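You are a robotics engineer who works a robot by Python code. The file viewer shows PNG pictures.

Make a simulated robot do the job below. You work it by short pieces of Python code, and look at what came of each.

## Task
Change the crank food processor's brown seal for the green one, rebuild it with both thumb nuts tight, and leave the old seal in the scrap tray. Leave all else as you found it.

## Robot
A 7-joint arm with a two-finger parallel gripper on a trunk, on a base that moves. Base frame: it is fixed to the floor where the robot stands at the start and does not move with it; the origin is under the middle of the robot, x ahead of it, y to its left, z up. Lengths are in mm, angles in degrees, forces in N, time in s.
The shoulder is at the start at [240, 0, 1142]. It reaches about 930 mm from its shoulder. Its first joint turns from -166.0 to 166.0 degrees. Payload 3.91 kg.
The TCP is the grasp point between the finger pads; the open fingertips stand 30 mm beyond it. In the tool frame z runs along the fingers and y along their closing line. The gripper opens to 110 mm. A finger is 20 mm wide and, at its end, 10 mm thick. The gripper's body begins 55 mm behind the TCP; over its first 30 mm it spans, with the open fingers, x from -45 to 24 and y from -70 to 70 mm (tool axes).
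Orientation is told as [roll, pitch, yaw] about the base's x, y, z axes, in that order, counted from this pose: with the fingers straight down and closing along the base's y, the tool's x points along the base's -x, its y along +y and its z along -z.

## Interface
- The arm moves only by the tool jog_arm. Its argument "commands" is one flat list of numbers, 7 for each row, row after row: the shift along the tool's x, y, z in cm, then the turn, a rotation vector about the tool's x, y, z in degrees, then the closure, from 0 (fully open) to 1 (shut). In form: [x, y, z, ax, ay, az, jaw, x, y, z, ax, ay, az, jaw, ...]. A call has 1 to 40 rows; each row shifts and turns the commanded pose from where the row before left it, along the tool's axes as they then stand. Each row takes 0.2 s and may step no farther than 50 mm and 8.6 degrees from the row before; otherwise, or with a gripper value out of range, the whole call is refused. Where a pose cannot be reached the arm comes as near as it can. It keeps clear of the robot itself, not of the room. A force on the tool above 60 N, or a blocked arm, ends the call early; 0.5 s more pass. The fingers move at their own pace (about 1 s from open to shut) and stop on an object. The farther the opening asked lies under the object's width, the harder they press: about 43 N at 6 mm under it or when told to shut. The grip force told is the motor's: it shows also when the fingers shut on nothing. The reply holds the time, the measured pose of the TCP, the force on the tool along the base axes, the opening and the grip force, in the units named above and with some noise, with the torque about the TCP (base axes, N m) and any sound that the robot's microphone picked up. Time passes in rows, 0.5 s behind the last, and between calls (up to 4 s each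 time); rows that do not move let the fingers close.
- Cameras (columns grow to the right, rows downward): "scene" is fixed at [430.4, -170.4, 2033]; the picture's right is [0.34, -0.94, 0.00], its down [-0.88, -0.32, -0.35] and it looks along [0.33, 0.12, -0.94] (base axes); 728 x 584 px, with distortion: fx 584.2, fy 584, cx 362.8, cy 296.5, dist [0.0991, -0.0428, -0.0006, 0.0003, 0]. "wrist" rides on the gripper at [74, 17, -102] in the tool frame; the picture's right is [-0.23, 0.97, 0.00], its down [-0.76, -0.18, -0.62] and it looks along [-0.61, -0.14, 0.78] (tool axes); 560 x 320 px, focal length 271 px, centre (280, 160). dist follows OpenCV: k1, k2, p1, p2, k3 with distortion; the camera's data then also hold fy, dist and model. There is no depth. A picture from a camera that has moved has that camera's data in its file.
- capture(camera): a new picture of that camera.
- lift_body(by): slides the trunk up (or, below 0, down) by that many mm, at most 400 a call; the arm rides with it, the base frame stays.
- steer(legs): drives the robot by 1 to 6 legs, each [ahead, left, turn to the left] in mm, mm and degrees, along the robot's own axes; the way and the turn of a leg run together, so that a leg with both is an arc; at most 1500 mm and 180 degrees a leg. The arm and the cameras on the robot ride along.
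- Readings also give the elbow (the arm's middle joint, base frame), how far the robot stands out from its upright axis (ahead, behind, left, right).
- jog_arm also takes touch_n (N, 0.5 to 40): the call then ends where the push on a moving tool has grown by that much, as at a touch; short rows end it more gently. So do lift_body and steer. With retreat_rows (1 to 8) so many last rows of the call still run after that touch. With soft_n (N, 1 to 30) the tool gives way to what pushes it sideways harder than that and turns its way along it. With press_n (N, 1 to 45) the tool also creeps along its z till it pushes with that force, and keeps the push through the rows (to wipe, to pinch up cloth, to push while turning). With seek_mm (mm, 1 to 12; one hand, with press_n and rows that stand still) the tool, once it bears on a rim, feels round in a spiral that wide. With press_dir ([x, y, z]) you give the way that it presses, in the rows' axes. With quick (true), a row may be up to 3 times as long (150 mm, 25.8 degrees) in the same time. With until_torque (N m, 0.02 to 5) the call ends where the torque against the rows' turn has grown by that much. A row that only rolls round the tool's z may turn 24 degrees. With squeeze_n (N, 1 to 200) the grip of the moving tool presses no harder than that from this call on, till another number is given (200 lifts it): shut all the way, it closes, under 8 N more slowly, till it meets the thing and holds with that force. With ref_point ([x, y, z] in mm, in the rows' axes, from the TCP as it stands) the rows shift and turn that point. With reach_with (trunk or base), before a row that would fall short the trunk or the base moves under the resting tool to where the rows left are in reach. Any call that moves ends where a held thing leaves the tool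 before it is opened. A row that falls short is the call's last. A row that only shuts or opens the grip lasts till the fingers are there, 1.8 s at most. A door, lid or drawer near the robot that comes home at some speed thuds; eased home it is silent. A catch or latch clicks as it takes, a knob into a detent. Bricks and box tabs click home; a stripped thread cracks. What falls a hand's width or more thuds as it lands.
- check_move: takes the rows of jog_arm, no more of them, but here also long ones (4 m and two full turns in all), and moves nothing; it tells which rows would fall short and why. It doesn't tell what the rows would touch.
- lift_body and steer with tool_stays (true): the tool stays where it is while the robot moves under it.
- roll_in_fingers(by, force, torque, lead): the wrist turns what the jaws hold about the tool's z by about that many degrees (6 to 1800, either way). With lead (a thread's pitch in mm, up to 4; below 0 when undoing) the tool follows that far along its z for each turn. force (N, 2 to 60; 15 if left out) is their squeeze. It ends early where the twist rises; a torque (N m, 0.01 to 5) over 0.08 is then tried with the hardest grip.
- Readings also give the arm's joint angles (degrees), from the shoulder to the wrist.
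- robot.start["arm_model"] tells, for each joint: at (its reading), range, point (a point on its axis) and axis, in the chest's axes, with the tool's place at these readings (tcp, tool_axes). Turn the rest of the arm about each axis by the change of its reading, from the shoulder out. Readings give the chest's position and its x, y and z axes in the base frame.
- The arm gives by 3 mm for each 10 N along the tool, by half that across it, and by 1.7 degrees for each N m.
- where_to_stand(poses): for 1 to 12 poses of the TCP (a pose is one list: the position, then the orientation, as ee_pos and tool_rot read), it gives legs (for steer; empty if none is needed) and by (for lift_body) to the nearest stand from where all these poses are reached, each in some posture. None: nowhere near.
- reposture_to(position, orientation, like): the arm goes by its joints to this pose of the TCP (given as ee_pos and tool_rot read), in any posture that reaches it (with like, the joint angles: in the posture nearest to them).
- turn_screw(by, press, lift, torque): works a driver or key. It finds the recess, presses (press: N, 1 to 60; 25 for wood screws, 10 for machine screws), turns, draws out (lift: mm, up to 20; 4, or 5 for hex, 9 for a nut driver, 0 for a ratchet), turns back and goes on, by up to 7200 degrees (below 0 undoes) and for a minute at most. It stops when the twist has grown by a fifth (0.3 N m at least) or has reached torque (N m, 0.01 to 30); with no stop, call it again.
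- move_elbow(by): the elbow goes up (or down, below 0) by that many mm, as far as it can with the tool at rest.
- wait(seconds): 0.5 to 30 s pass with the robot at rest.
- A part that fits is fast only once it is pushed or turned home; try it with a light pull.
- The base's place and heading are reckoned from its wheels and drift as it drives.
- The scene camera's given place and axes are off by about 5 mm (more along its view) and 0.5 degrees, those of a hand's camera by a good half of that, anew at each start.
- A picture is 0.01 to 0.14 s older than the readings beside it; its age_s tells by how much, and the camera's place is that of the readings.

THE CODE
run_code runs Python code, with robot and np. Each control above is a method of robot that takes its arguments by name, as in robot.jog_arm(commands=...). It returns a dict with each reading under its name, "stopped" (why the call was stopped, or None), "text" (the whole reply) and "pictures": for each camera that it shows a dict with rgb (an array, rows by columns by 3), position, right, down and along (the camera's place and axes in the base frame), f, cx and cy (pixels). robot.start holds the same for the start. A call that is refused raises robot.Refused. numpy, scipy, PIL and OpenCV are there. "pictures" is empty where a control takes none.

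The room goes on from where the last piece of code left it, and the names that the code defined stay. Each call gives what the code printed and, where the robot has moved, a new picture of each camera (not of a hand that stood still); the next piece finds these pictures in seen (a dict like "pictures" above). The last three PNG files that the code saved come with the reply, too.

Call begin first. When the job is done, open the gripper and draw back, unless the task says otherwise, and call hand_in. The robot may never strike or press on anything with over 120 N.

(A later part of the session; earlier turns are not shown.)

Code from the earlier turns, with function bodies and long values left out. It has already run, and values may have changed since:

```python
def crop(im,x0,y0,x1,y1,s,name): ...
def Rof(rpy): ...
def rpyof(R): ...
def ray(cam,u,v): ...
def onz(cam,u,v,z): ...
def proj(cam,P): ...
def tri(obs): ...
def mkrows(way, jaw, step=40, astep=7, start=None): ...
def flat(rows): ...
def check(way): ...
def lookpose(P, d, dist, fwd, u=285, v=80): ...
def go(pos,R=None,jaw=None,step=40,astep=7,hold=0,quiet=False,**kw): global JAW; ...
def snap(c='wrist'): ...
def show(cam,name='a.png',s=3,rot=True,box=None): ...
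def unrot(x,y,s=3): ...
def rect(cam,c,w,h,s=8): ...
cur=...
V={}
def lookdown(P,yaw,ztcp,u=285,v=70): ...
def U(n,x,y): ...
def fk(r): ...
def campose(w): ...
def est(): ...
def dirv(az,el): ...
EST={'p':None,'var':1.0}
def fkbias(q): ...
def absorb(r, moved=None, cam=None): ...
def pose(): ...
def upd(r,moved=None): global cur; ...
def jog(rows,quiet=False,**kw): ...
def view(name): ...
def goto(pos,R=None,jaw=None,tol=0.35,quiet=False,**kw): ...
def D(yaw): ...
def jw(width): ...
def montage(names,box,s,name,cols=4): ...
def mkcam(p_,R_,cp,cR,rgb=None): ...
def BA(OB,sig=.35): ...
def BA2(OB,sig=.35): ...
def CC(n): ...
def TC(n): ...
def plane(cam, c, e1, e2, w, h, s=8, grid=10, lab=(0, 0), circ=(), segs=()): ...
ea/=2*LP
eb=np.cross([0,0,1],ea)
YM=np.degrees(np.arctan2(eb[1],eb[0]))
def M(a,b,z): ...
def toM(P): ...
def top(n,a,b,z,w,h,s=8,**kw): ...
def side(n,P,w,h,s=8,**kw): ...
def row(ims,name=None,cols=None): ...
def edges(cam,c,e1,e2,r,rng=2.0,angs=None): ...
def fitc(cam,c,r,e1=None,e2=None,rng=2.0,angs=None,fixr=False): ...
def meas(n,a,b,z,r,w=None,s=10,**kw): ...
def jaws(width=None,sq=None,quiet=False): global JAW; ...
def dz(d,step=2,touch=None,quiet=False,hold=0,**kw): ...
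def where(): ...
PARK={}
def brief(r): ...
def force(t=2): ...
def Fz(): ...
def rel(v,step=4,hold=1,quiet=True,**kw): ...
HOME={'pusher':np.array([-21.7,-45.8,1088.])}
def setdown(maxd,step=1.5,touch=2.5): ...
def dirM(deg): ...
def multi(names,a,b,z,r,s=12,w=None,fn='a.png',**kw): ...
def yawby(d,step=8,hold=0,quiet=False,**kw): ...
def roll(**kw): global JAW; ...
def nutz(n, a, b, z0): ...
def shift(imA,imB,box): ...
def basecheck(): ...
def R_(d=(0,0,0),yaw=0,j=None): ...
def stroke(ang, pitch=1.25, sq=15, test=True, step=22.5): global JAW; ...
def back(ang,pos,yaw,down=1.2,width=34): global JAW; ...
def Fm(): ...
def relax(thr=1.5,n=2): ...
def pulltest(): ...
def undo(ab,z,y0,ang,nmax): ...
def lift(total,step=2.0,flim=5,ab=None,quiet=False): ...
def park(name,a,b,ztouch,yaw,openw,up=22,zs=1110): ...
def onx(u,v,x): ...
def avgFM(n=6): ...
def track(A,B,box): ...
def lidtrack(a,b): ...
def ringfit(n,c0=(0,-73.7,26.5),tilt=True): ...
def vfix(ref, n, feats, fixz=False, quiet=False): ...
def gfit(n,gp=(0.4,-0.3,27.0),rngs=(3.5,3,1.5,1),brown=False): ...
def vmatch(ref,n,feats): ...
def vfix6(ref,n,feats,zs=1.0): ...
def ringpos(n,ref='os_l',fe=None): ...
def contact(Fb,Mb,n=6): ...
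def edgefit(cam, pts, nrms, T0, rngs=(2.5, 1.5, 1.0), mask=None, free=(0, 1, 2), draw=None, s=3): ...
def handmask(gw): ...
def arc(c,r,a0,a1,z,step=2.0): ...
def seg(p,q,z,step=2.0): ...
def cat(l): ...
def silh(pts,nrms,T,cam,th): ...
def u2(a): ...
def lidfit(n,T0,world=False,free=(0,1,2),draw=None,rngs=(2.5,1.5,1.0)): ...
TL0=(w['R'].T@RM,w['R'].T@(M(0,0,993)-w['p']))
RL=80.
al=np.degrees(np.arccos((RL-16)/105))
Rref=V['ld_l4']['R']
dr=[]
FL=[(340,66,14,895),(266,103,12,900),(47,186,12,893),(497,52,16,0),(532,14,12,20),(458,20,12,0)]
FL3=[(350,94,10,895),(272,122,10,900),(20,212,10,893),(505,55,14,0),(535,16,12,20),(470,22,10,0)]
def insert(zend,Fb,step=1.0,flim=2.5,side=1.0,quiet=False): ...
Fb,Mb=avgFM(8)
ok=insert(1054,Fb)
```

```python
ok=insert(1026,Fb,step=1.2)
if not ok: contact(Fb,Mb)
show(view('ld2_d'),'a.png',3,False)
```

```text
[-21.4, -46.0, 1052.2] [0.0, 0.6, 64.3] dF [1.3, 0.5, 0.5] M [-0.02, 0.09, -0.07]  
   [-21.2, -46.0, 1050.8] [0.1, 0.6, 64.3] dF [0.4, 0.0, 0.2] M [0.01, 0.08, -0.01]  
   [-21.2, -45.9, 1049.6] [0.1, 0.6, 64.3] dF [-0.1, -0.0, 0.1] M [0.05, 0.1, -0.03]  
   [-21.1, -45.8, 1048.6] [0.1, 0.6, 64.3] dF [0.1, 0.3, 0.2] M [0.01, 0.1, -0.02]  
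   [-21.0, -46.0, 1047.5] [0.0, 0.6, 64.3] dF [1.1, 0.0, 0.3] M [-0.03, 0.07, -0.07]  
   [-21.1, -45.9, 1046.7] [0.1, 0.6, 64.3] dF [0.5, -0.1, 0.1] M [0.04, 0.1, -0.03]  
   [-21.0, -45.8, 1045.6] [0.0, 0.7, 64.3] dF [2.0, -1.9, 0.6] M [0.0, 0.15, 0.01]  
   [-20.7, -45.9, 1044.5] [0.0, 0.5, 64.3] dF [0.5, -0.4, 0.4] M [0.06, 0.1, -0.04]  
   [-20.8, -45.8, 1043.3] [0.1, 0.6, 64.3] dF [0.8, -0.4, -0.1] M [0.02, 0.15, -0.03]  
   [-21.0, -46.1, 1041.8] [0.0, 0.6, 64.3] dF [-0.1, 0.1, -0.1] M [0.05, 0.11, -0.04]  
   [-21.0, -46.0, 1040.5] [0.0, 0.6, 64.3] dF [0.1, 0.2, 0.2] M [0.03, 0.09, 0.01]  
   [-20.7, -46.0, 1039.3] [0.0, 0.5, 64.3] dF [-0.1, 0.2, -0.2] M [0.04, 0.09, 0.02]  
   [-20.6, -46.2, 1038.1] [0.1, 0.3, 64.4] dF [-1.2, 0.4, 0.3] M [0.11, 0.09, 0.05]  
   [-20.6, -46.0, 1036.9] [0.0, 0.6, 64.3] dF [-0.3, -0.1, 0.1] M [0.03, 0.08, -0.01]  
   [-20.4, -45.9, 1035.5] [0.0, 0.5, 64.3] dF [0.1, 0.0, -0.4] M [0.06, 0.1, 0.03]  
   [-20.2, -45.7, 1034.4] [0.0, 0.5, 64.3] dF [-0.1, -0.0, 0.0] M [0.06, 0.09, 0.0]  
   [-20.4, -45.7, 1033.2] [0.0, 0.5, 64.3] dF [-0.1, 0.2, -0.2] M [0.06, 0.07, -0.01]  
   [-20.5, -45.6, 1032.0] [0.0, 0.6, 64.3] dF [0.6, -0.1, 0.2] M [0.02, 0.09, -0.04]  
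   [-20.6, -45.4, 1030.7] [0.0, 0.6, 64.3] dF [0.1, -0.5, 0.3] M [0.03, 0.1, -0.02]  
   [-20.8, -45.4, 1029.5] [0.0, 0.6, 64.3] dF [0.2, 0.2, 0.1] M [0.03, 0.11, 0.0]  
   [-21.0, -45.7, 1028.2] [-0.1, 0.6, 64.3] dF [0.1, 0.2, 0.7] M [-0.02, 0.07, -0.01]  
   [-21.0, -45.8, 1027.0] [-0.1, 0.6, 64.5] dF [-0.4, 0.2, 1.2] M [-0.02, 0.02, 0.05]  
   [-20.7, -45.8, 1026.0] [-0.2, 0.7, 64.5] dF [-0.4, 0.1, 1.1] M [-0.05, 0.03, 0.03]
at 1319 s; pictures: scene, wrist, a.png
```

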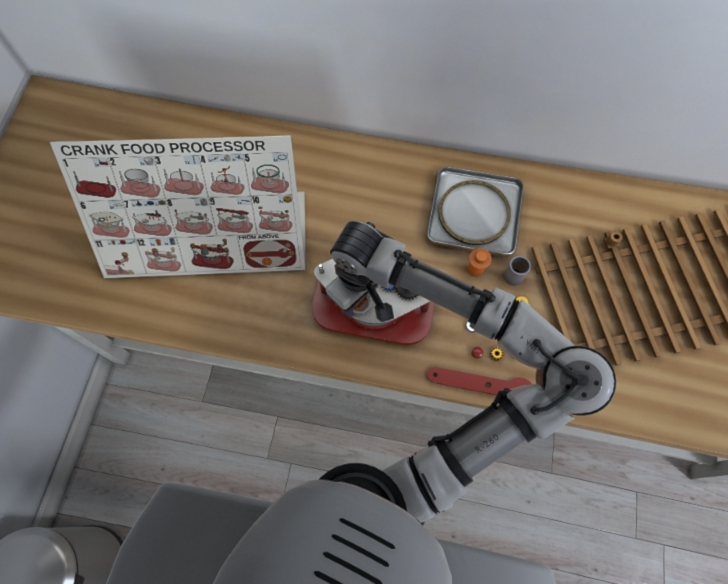

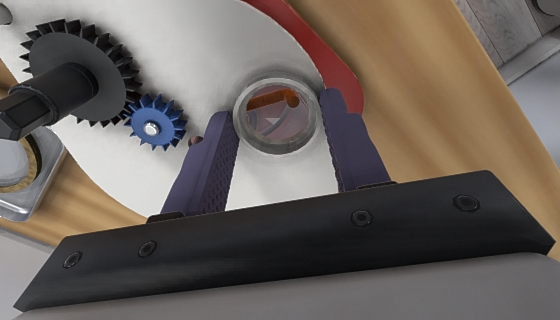

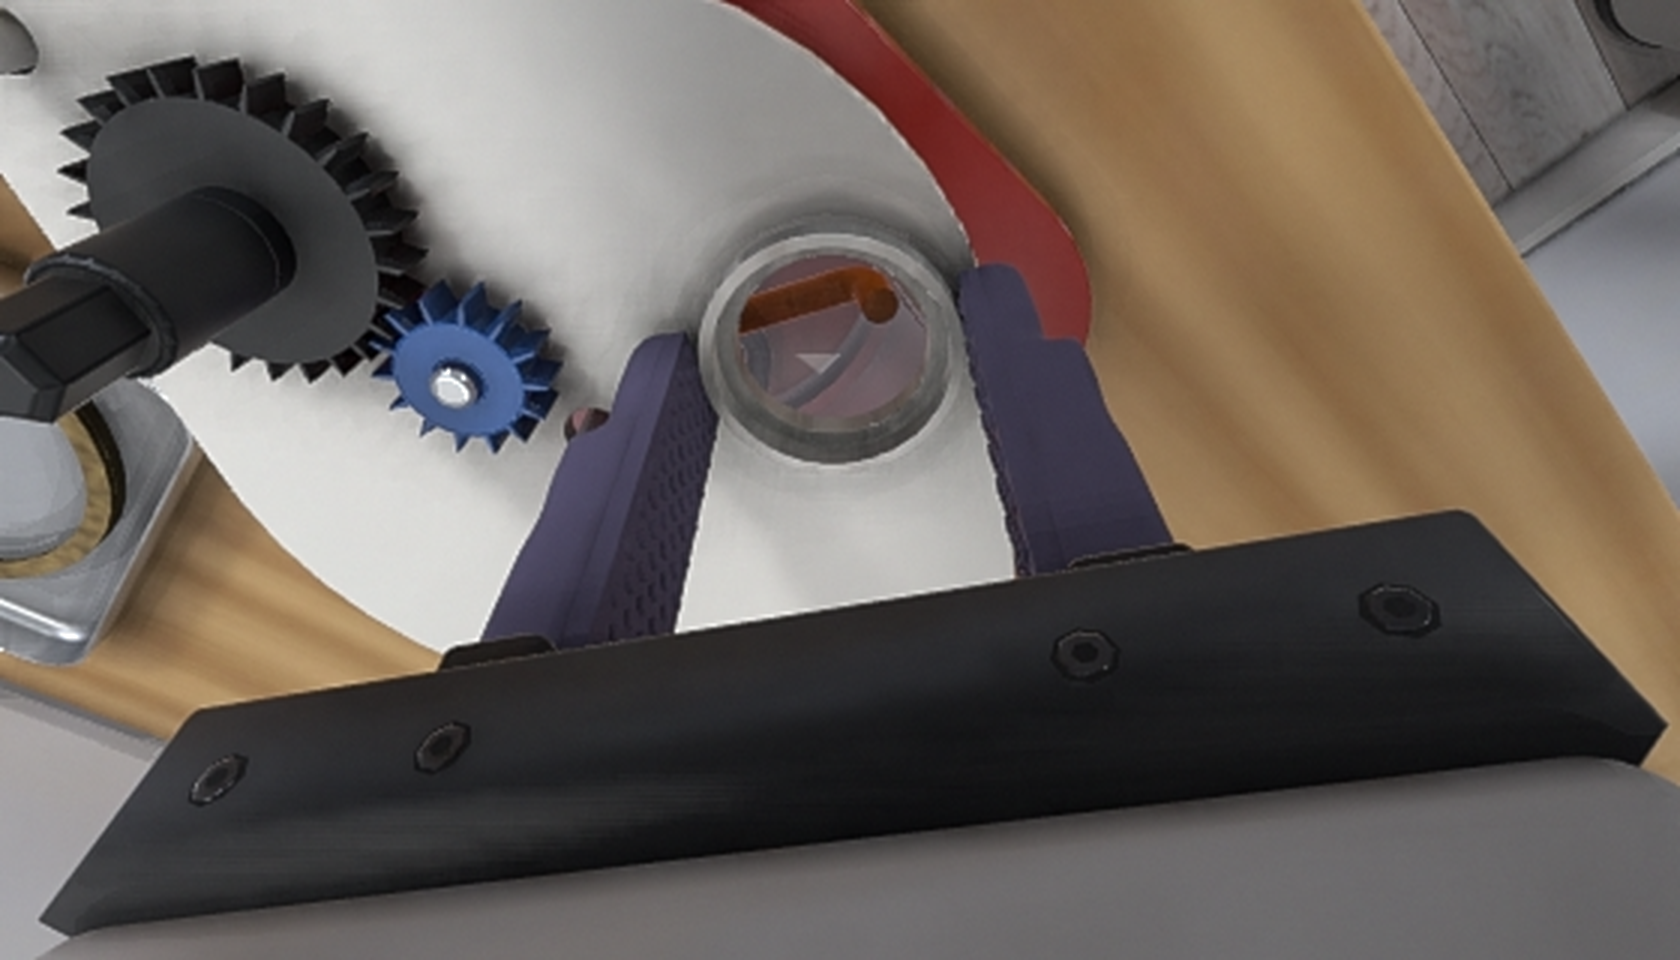

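```python
import inspect
print(where())
```

```text
TCP in M [-20.74, -45.79, 1025.98] tip z 996.0 yaw-YM 55.3
[ -20.7  -45.8 1026. ]
at 1319 s; pictures: none, as the robot has not moved
```

```python
print(insert(1023,Fb,flim=4))
view('lid_dn')
```

```text
[-20.6, -45.8, 1025.2] [-0.2, 0.7, 64.5] dF [-0.0, 0.5, 0.9] M [-0.06, -0.01, -0.02]  
   [-20.8, -45.8, 1024.0] [-0.2, 0.7, 64.3] dF [0.0, 0.4, 0.8] M [-0.07, 0.06, 0.01]  
   [-20.5, -46.0, 1023.2] [0.0, 0.5, 64.4] dF [-0.6, -0.2, 1.0] M [-0.03, 0.02, -0.03]  
   [-20.4, -46.2, 1022.5] [-0.3, 0.7, 64.3] dF [0.1, 0.3, 4.1] M [-0.06, -0.04, 0.01]  
False
at 1324 s; pictures: scene, wrist
```

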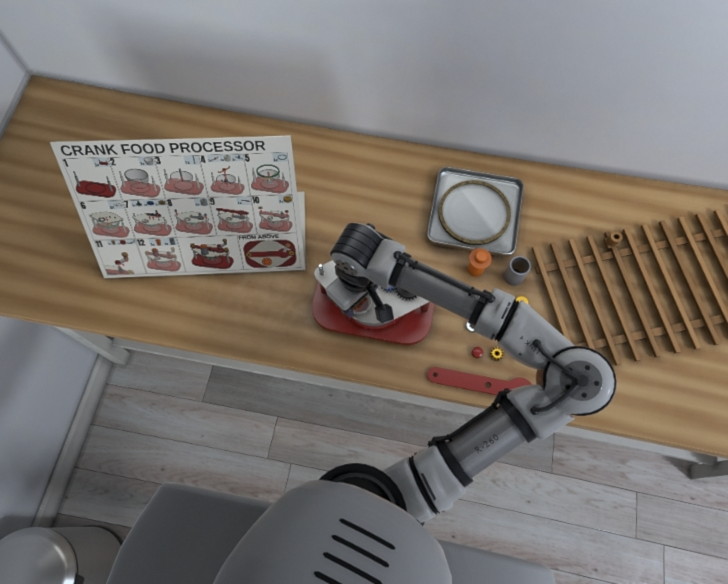

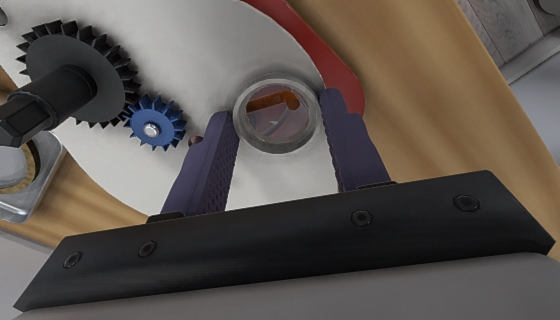

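```python
dz(0.5,hold=2)
jaws(54)
dz(35,step=5,hold=2)
view('lid_rel')
for n in ['col0','col1','col2','g1','rf','p0','p1','p_g','p_l','p_l2','pk_pin']:
    if n in V: print(n,np.round(toM(V[n]['p']),1),V[n]['rot'],V[n]['q'])
print(cur['joint angles'])
```

```text
M [-20.7, -46.1, 1023.2] rot [-0.2, 0.6, 64.3] F [0.3, -0.8, 0.5] Fm [0.35, -0.71, 0.01] Mo [-0.06, 0.0, -0.01] w 47.7 gf 42.9  
M [-20.8, -46.1, 1023.0] rot [-0.2, 0.6, 64.3] F [0.5, -0.4, -0.1] Fm [0.15, -0.15, 0.45] Mo [0.01, 0.02, -0.02] w 53.6 gf 0.0  
M [-21.4, -46.2, 1057.2] rot [-0.2, 0.6, 64.3] F [0.1, -0.5, 0.1] Fm [-0.09, -0.39, 0.1] Mo [-0.02, 0.0, 0.0] w 53.6 gf 0.1  
col0 [ -21.4  -45.8 1084.9] [  0.    0.1 159.1] [52.4, 101.2, -72.2, 122.9, 109.2, -98.4, -76.6]
col1 [ -21.9  -45.8 1085.2] [ 0.1  0.1 69.2] [54.2, 108.3, -75.4, 122.5, 113.3, -92.0, 10.7]
col2 [ -21.9  -45.9 1085.1] [ -0.3   0.  -20.8] [54.0, 107.9, -75.3, 122.6, 112.9, -92.4, 101.1]
g1 [   0.    -0.  1085.1] [0.2 0.1 9.2] [54.1, 108.6, -78.9, 115.0, 111.6, -91.6, 62.8]
rf [ 146.5  -84.3 1051. ] [  4.6 -55.4  55.4] [113.6, 92.3, -87.3, 137.7, 127.7, -43.3, -39.9]
p0 [  -0.9   -0.3 1049.8] [  0.1  -0.1 114. ] [52.6, 99.3, -79.0, 117.3, 103.4, -95.3, -38.9]
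p1 [  -1.2   -0.4 1025.1] [ -0.1   0.  114. ] [52.6, 97.3, -81.4, 118.4, 100.5, -94.0, -38.4]
p_g [  -1.    -0.2 1025.3] [ -0.1   0.  114. ] [52.8, 97.2, -81.4, 118.4, 100.5, -94.0, -38.5]
p_l [  -0.8    0.  1034.5] [ -0.1   0.  114. ] [52.7, 97.7, -80.3, 118.1, 101.4, -94.8, -38.6]
p_l2 [  -1.2   -0.  1050.4] [ -0.1   0.  114. ] [52.6, 99.5, -78.6, 117.2, 103.7, -95.5, -38.9]
pk_pin [261.9 -61.8 935.2] [ -0.3   0.1 113.9] [91.1, 91.0, -92.5, 121.2, 89.4, -87.0, -75.0]
[53.6, 105.4, -77.9, 124.2, 109.5, -91.6, 17.0]
at 1328 s; pictures: scene, wrist
```

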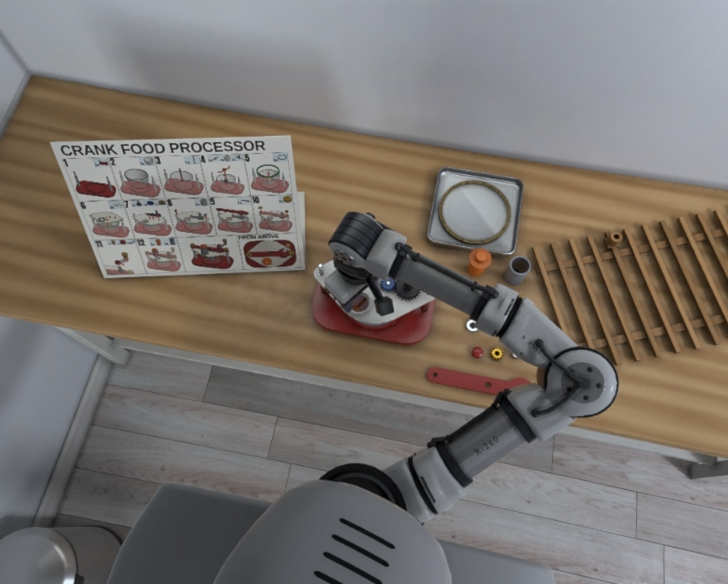

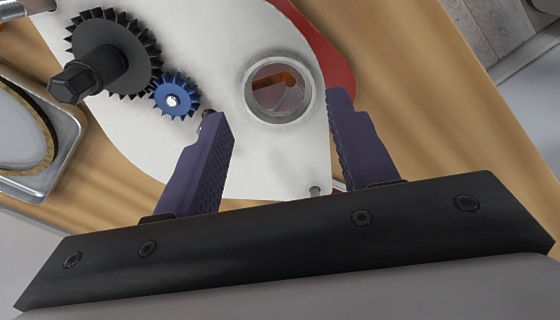

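```python
dz(28,step=7,quiet=True)
goto(V['col1']['p'],V['col1']['R'],jaw=jw(V['col1']['gw']));view('col1b')
goto(V['g1']['p'],V['g1']['R'],jaw=jw(V['g1']['gw']));view('g1b')
goto(M(-0.9,-0.3,1085),V['p0']['R'],jaw=jw(V['p0']['gw']));view('p00b')
goto(V['p_l2']['p'],V['p_l2']['R']);view('p0b')
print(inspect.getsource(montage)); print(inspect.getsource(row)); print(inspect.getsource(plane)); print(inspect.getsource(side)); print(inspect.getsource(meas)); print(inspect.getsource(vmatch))
montage(['col1','col1b','g1','g1b','p_l2','p0b'],None,1.7,'m.png',2)
```

```text
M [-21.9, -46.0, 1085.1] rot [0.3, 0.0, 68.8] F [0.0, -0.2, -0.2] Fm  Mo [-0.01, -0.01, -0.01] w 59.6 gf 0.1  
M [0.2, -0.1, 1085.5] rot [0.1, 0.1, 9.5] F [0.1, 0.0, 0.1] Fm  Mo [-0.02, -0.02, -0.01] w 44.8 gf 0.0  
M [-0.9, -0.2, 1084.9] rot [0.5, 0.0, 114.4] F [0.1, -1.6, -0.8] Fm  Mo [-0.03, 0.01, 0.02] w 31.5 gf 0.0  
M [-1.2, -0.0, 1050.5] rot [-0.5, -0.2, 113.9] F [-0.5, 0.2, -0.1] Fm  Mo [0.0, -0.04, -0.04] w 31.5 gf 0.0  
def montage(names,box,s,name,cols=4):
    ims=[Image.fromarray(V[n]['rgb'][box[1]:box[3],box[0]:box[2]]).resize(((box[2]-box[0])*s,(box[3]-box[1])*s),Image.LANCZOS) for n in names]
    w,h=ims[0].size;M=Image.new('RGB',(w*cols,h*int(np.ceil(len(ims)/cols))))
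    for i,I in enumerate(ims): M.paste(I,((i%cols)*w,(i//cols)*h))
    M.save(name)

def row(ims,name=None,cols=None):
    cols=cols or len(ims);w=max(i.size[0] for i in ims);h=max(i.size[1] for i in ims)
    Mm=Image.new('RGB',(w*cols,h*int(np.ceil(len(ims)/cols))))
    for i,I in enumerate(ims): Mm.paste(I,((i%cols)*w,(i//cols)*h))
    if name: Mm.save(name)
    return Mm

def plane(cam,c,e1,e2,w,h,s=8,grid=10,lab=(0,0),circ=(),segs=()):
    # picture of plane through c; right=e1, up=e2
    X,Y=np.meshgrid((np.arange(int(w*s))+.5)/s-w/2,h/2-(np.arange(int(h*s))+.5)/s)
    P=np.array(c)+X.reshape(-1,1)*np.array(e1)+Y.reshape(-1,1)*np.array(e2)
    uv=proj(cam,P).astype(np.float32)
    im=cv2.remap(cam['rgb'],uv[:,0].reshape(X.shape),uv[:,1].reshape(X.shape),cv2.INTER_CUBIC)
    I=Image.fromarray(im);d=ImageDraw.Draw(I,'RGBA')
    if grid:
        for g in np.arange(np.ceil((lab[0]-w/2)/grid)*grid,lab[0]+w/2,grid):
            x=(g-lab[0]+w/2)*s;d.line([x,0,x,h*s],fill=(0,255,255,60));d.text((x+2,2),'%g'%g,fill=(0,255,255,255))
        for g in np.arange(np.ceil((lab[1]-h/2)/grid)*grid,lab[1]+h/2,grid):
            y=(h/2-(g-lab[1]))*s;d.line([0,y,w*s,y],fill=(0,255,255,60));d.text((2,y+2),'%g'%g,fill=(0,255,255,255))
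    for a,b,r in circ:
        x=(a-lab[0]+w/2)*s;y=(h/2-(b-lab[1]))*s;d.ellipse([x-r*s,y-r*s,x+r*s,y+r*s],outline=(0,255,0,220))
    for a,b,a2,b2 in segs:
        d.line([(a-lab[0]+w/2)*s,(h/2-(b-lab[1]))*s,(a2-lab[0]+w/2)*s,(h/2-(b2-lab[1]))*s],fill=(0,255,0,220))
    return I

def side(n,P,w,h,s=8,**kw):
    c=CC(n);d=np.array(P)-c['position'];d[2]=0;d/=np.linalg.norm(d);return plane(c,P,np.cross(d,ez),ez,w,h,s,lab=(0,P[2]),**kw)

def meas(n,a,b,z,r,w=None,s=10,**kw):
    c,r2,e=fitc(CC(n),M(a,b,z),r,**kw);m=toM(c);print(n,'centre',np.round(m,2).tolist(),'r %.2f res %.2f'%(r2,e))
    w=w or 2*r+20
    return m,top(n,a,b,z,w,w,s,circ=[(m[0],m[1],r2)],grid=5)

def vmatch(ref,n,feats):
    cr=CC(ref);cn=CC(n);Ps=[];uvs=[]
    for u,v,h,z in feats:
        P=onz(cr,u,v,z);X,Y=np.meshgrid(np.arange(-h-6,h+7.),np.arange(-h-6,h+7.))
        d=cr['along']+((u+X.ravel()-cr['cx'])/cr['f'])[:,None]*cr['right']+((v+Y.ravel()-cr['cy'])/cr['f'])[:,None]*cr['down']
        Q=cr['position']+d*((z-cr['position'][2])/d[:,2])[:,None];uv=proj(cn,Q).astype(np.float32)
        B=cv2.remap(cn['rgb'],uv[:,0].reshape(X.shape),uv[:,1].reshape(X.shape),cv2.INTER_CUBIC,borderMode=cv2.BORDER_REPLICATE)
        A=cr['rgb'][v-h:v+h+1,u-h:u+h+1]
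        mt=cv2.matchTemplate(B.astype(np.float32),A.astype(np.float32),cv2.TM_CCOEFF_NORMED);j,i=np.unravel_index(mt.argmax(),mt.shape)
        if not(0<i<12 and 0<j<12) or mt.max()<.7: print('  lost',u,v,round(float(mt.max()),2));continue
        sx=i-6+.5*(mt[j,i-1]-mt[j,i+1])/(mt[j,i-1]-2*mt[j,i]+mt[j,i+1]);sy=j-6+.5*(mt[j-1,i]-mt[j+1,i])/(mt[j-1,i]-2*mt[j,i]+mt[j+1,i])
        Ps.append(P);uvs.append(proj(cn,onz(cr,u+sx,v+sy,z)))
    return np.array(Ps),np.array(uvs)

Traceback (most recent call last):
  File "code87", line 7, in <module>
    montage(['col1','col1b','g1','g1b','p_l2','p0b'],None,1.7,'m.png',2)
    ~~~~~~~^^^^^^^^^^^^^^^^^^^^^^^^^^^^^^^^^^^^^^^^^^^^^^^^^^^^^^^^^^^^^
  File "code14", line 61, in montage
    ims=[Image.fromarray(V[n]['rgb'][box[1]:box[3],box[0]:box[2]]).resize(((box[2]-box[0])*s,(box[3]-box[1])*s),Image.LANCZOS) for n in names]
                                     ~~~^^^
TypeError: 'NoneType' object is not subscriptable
at 1343 s; pictures: scene, wrist
```

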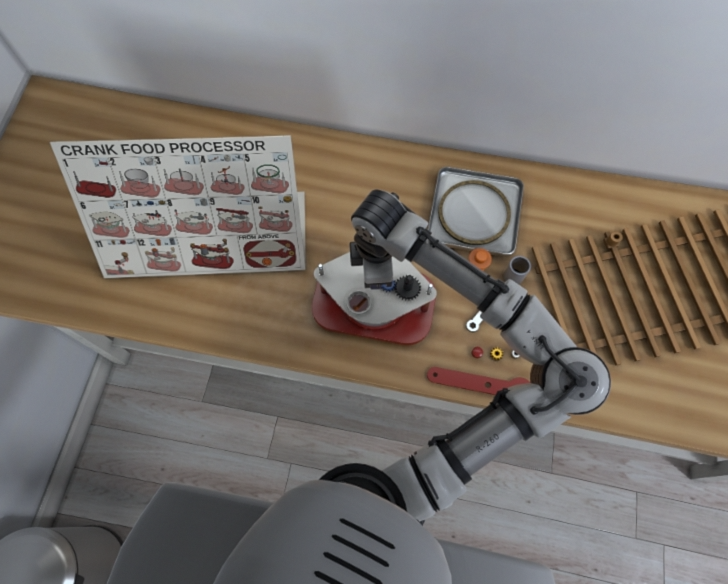

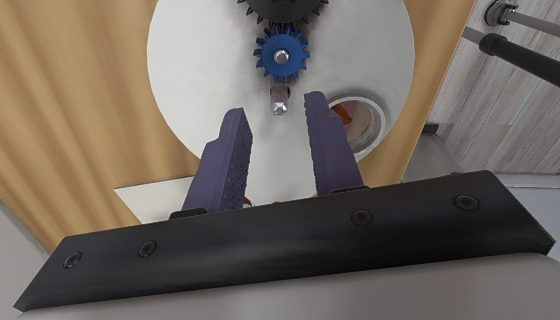

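```python
montage(['col1','col1b','g1','g1b'],(60,0,460,220),2,'m.png',2)
montage(['p0','p_l2','p0b'],(200,0,360,170),4,'m2.png',3)
row([top(n,20,-15,999,120,110,7,grid=10) for n in ['g1','g1b']],'m3.png')
```

```text
at 1343 s; pictures: m.png, m2.png, m3.png
```

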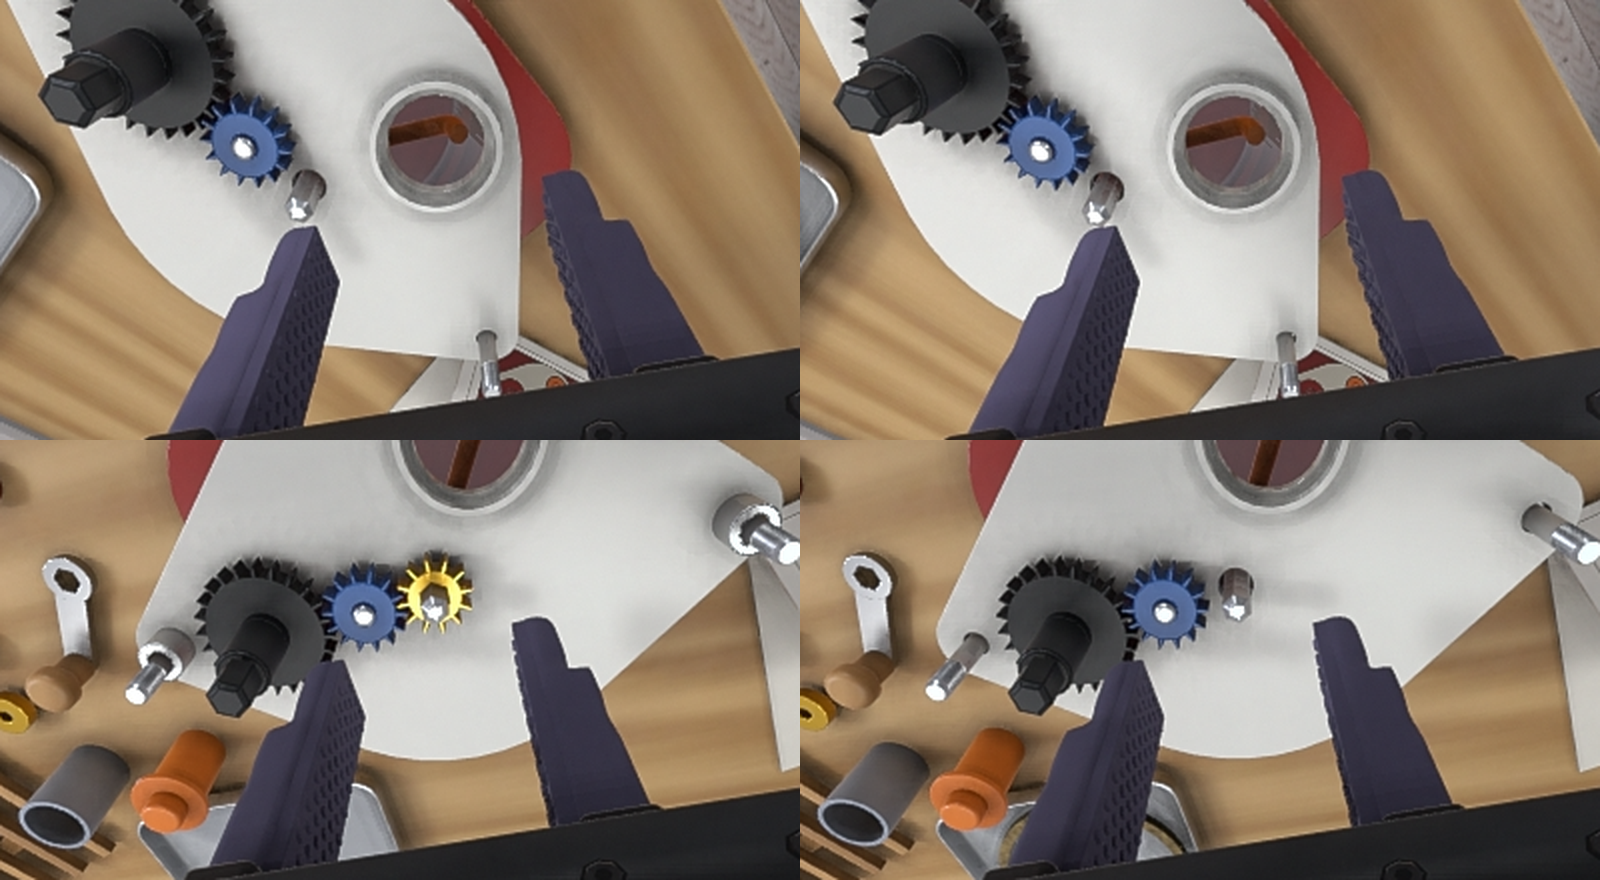

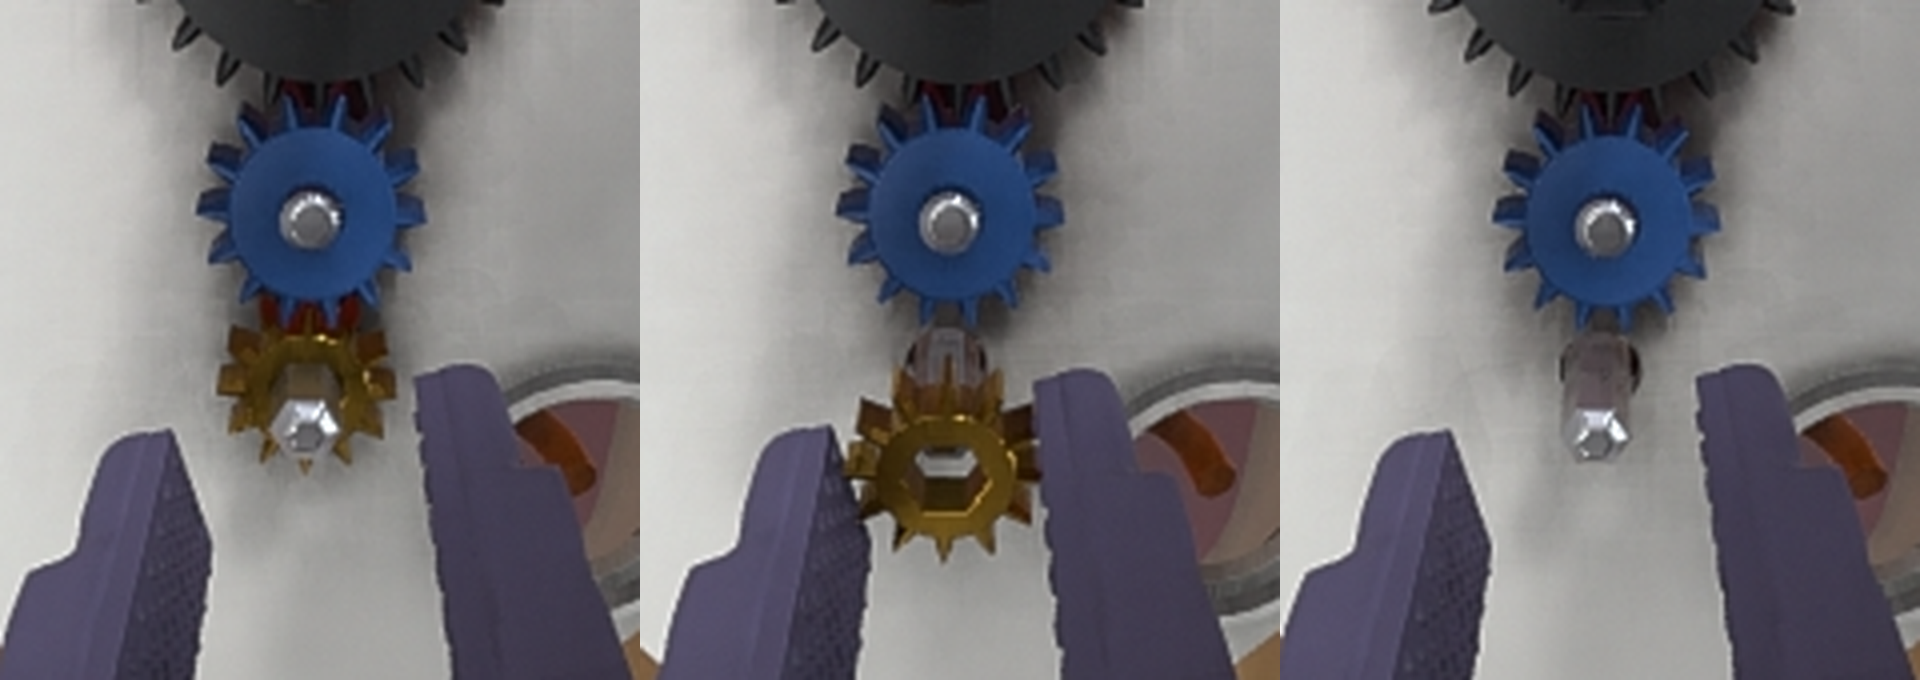

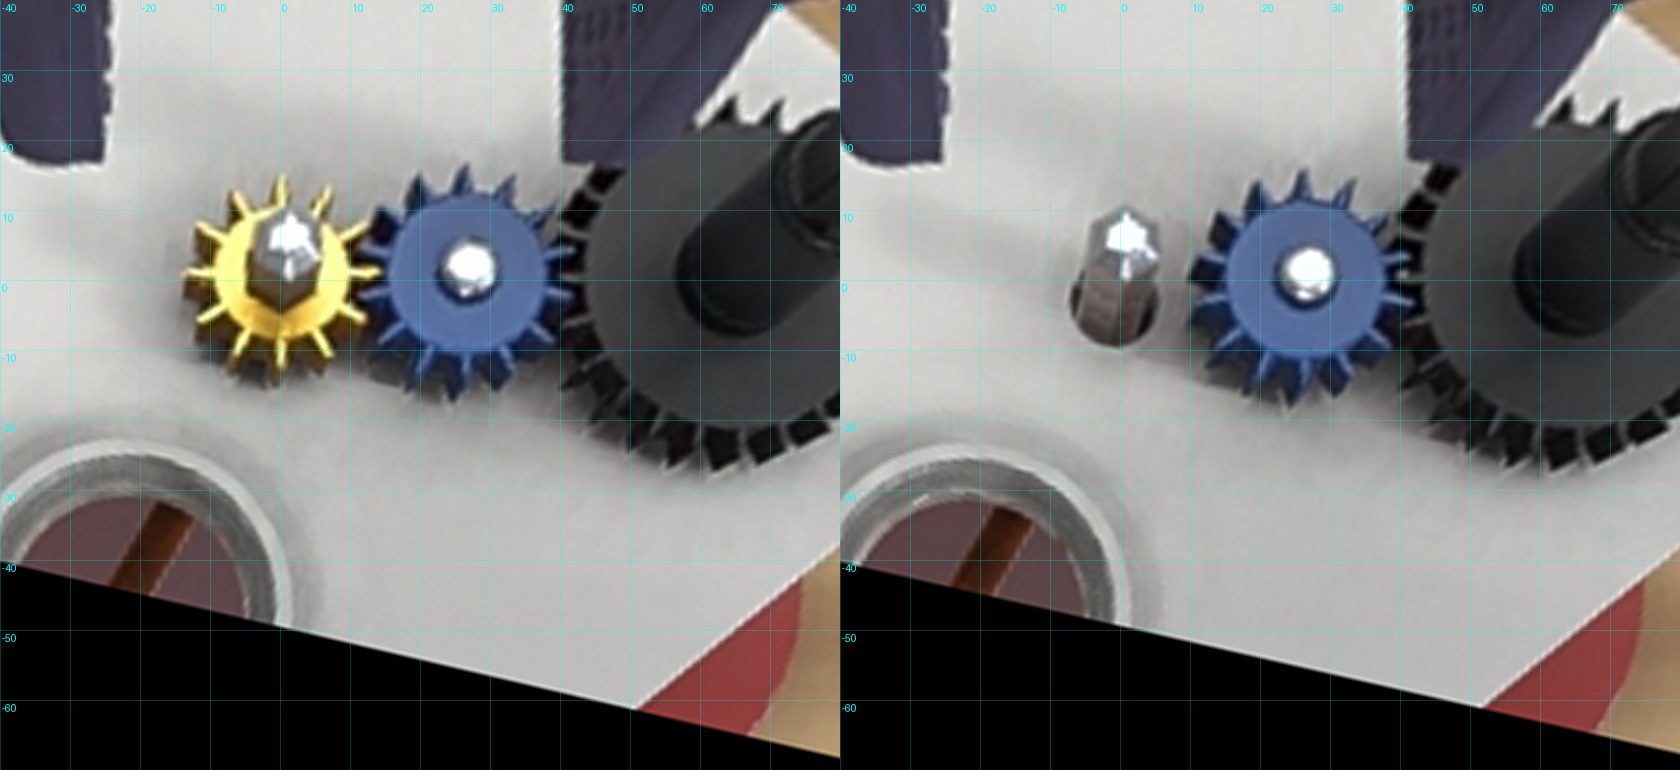

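```python
Rp=D(YM+104.8)
go(M(0,0,1110),Rp,quiet=True)
go(M(262,-62,1110),Rp,quiet=True)
goto(M(262,-62,960),Rp,jaw=jw(34))
goto(V['pk_pin']['p'],V['pk_pin']['R'],step=10);view('pin_a')
montage(['pk_pin','pin_a'],(160,0,400,200),4,'m.png',2)
print(PARK);print(HOME)
```

```text
M [262.4, -62.1, 959.7] rot [-0.1, -0.2, 114.0] F [-0.9, 0.3, 0.3] Fm  Mo [0.01, 0.03, 0.02] w 33.9 gf 0.1  
M [262.1, -61.7, 935.2] rot [-0.1, 0.3, 114.0] F [-0.8, 0.4, 0.2] Fm  Mo [-0.03, 0.0, 0.0] w 33.9 gf 0.0  
{'pusher': array([199.3, 116.5, 971.1]), 'tube': array([279.3, 115.7, 947.1]), 'cap': array([225.4, -67.3, 911.5]), 'crank': array([221.7,   9.5, 916. ]), 'nutL': array([301. ,  54.5, 912.8]), 'nutR': array([300.9,  11.2, 913.2]), 'bridge': array([ 258. , -129.2,  910.6]), 'spR': array([300.4, -23.8, 912.6]), 'spL': array([300.8, -55.3, 914.5]), 'pin': array([262.3, -62.3, 913.5]), 'lid': array([ 24.9, 213.1, 915.6])}
{'pusher': array([ -21.7,  -45.8, 1088. ]), 'tube': array([ -21.8,  -45.8, 1060.3]), 'cap': array([  63.3,   -0.1, 1072.6]), 'crank': array([  76.2,   22. , 1062.9]), 'bridge': array([   3.7,   -0.7, 1035.8]), 'spR': array([ 104.7,   -0.5, 1026. ]), 'spL': array([-105. ,   -0.4, 1026.6]), 'pin': array([  -1. ,   -0.2, 1025.3]), 'lid': array([ -22. ,  -45.3, 1022.8]), 'seal': array([  52. ,  -52.5, 1012.6])}
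at 1352 s; pictures: scene, wrist, m.png
```

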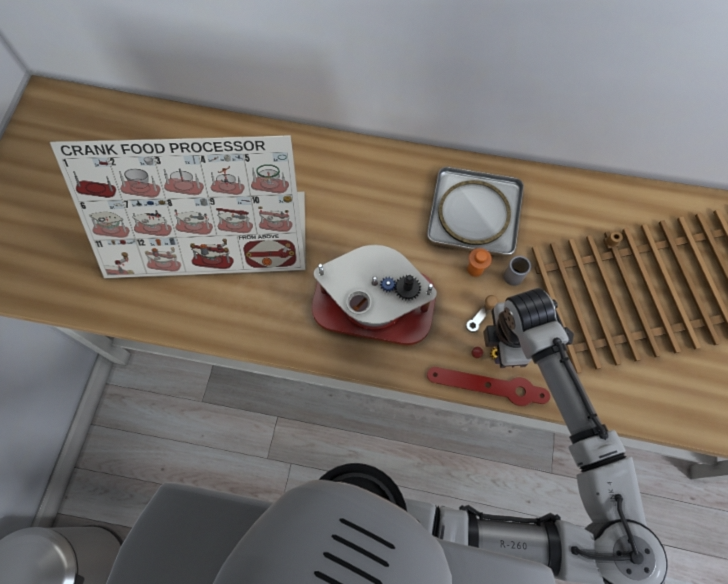

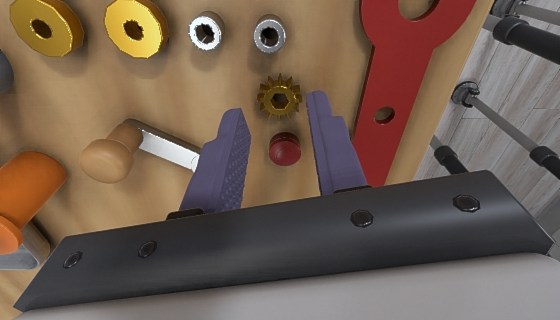

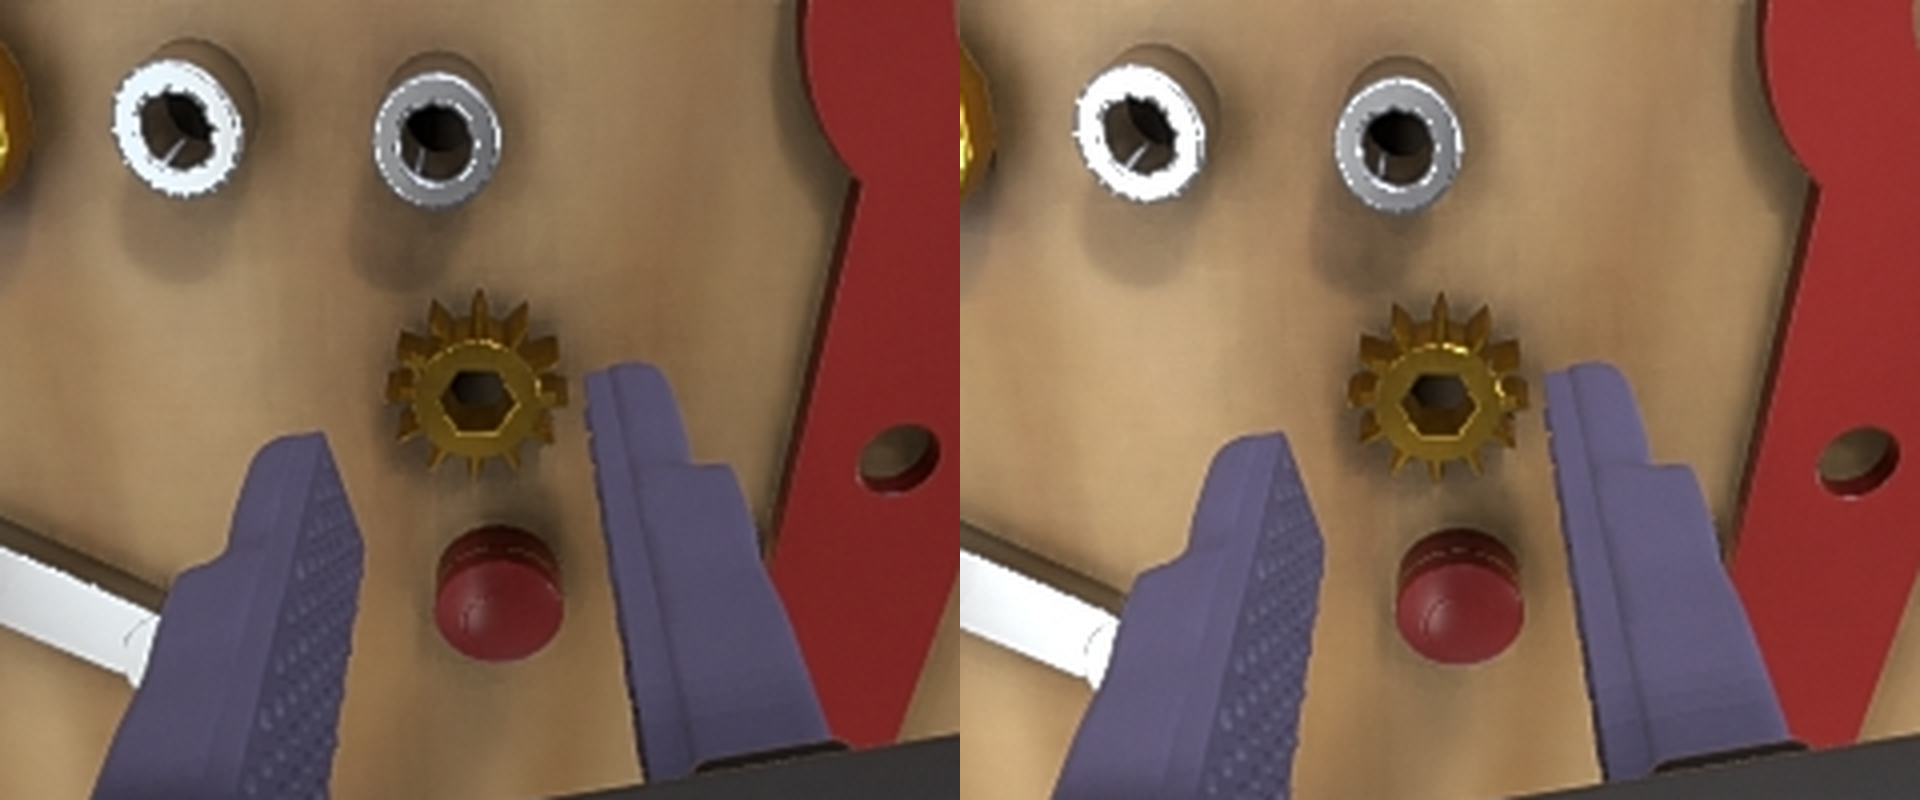

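```python
goto(M(262.3,-62.3,920),D(YM+104.7),step=6,quiet=True)
goto(M(262.3,-62.3,913.2),D(YM+104.7),step=3)
jaws(sq=15);view('pin_g')
dz(20,step=4,hold=2);view('pin_l')
montage(['p_l2','pin_g','pin_l'],(220,70,340,170),5,'m.png',3)
```

```text
M [262.3, -62.2, 913.3] rot [0.0, 0.2, 114.1] F [0.2, 0.0, 0.2] Fm  Mo [0.01, -0.02, 0.0] w 33.9 gf 0.1  
M [262.1, -62.2, 913.3] rot [0.1, 0.1, 113.7] F [0.6, 0.1, 0.3] Fm [-0.08, 0.01, 0.28] Mo [0.03, 0.0, 0.03] w 25.7 gf 12.3  
M [262.4, -62.6, 932.8] rot [0.1, 0.1, 113.7] F [-0.8, -0.2, 0.0] Fm [-0.02, 0.33, -0.43] Mo [0.03, -0.02, -0.02] w 25.7 gf 12.3  
at 1360 s; pictures: scene, wrist, m.png
```

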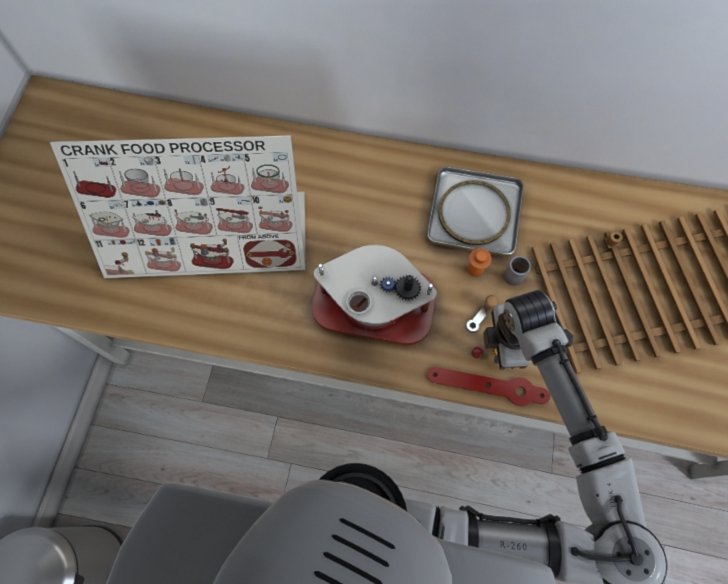

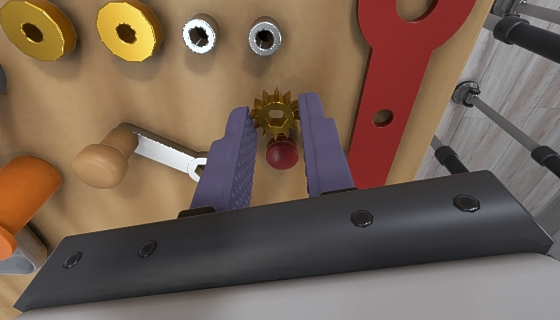

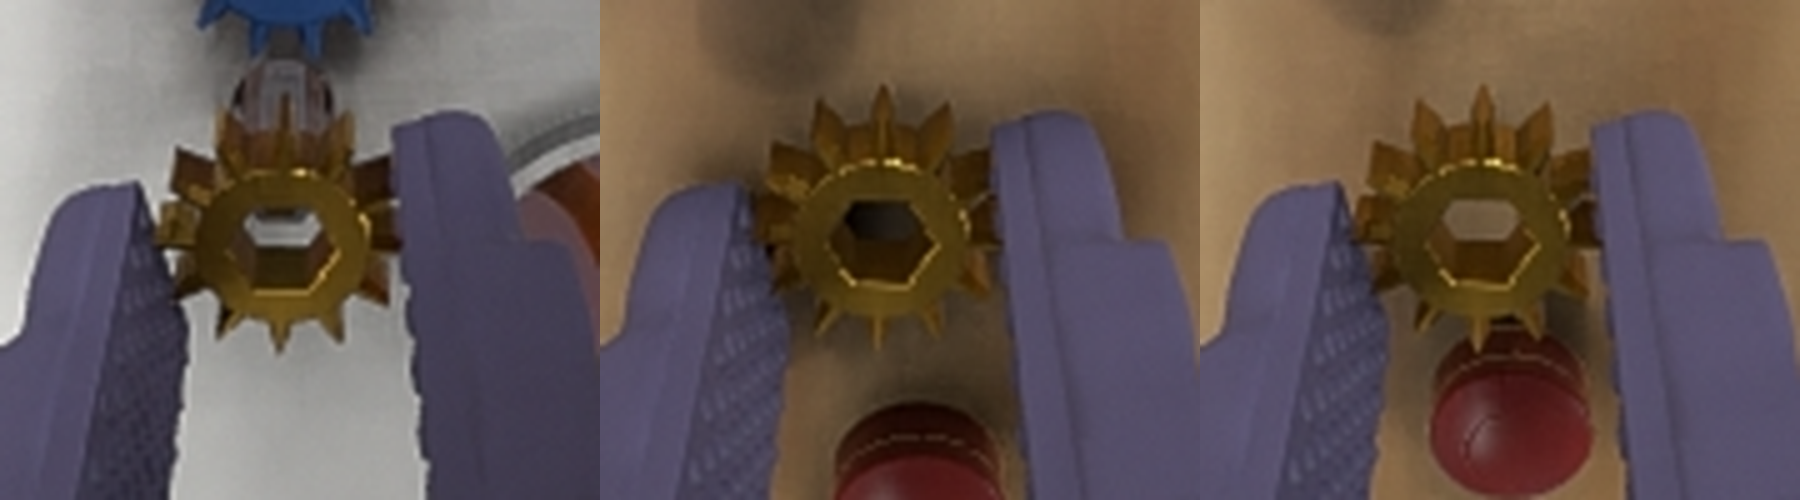

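```python
go(M(262,-62,1110),Rp,quiet=True)
go(M(-1,-0.2,1110),Rp,quiet=True)
goto(M(-1.3,-0.2,1065),Rp,step=15,quiet=True)
goto(M(-1.3,-0.2,1051),Rp,step=5);view('pin_h')
Fb=force(1.5) if False else None
vfix6('p_l2','pin_h',[(279,55,10,1003),(300,8,7,1003),(255,10,7,1003),(372,115,10,998),(280,88,6,1000)])
montage(['p_l2','pin_h'],(220,30,340,150),7,'m.png',2)
```

```text
M [-1.4, -0.2, 1051.0] rot [0.1, -0.3, 114.2] F [0.4, 0.4, -0.1] Fm  Mo [0.01, -0.02, 0.0] w 25.7 gf 11.8  
  lost 300 8 0.68
visual TCP [-1.11, 0.41, 1050.62] est [-1.39, -0.19, 1050.95] drot [0.04, -0.33, -0.09] res [-0.8  0.2  0.2 -0.6 -0.2 -0.2  0.5  0.8]
at 1369 s; pictures: scene, wrist, m.png
```

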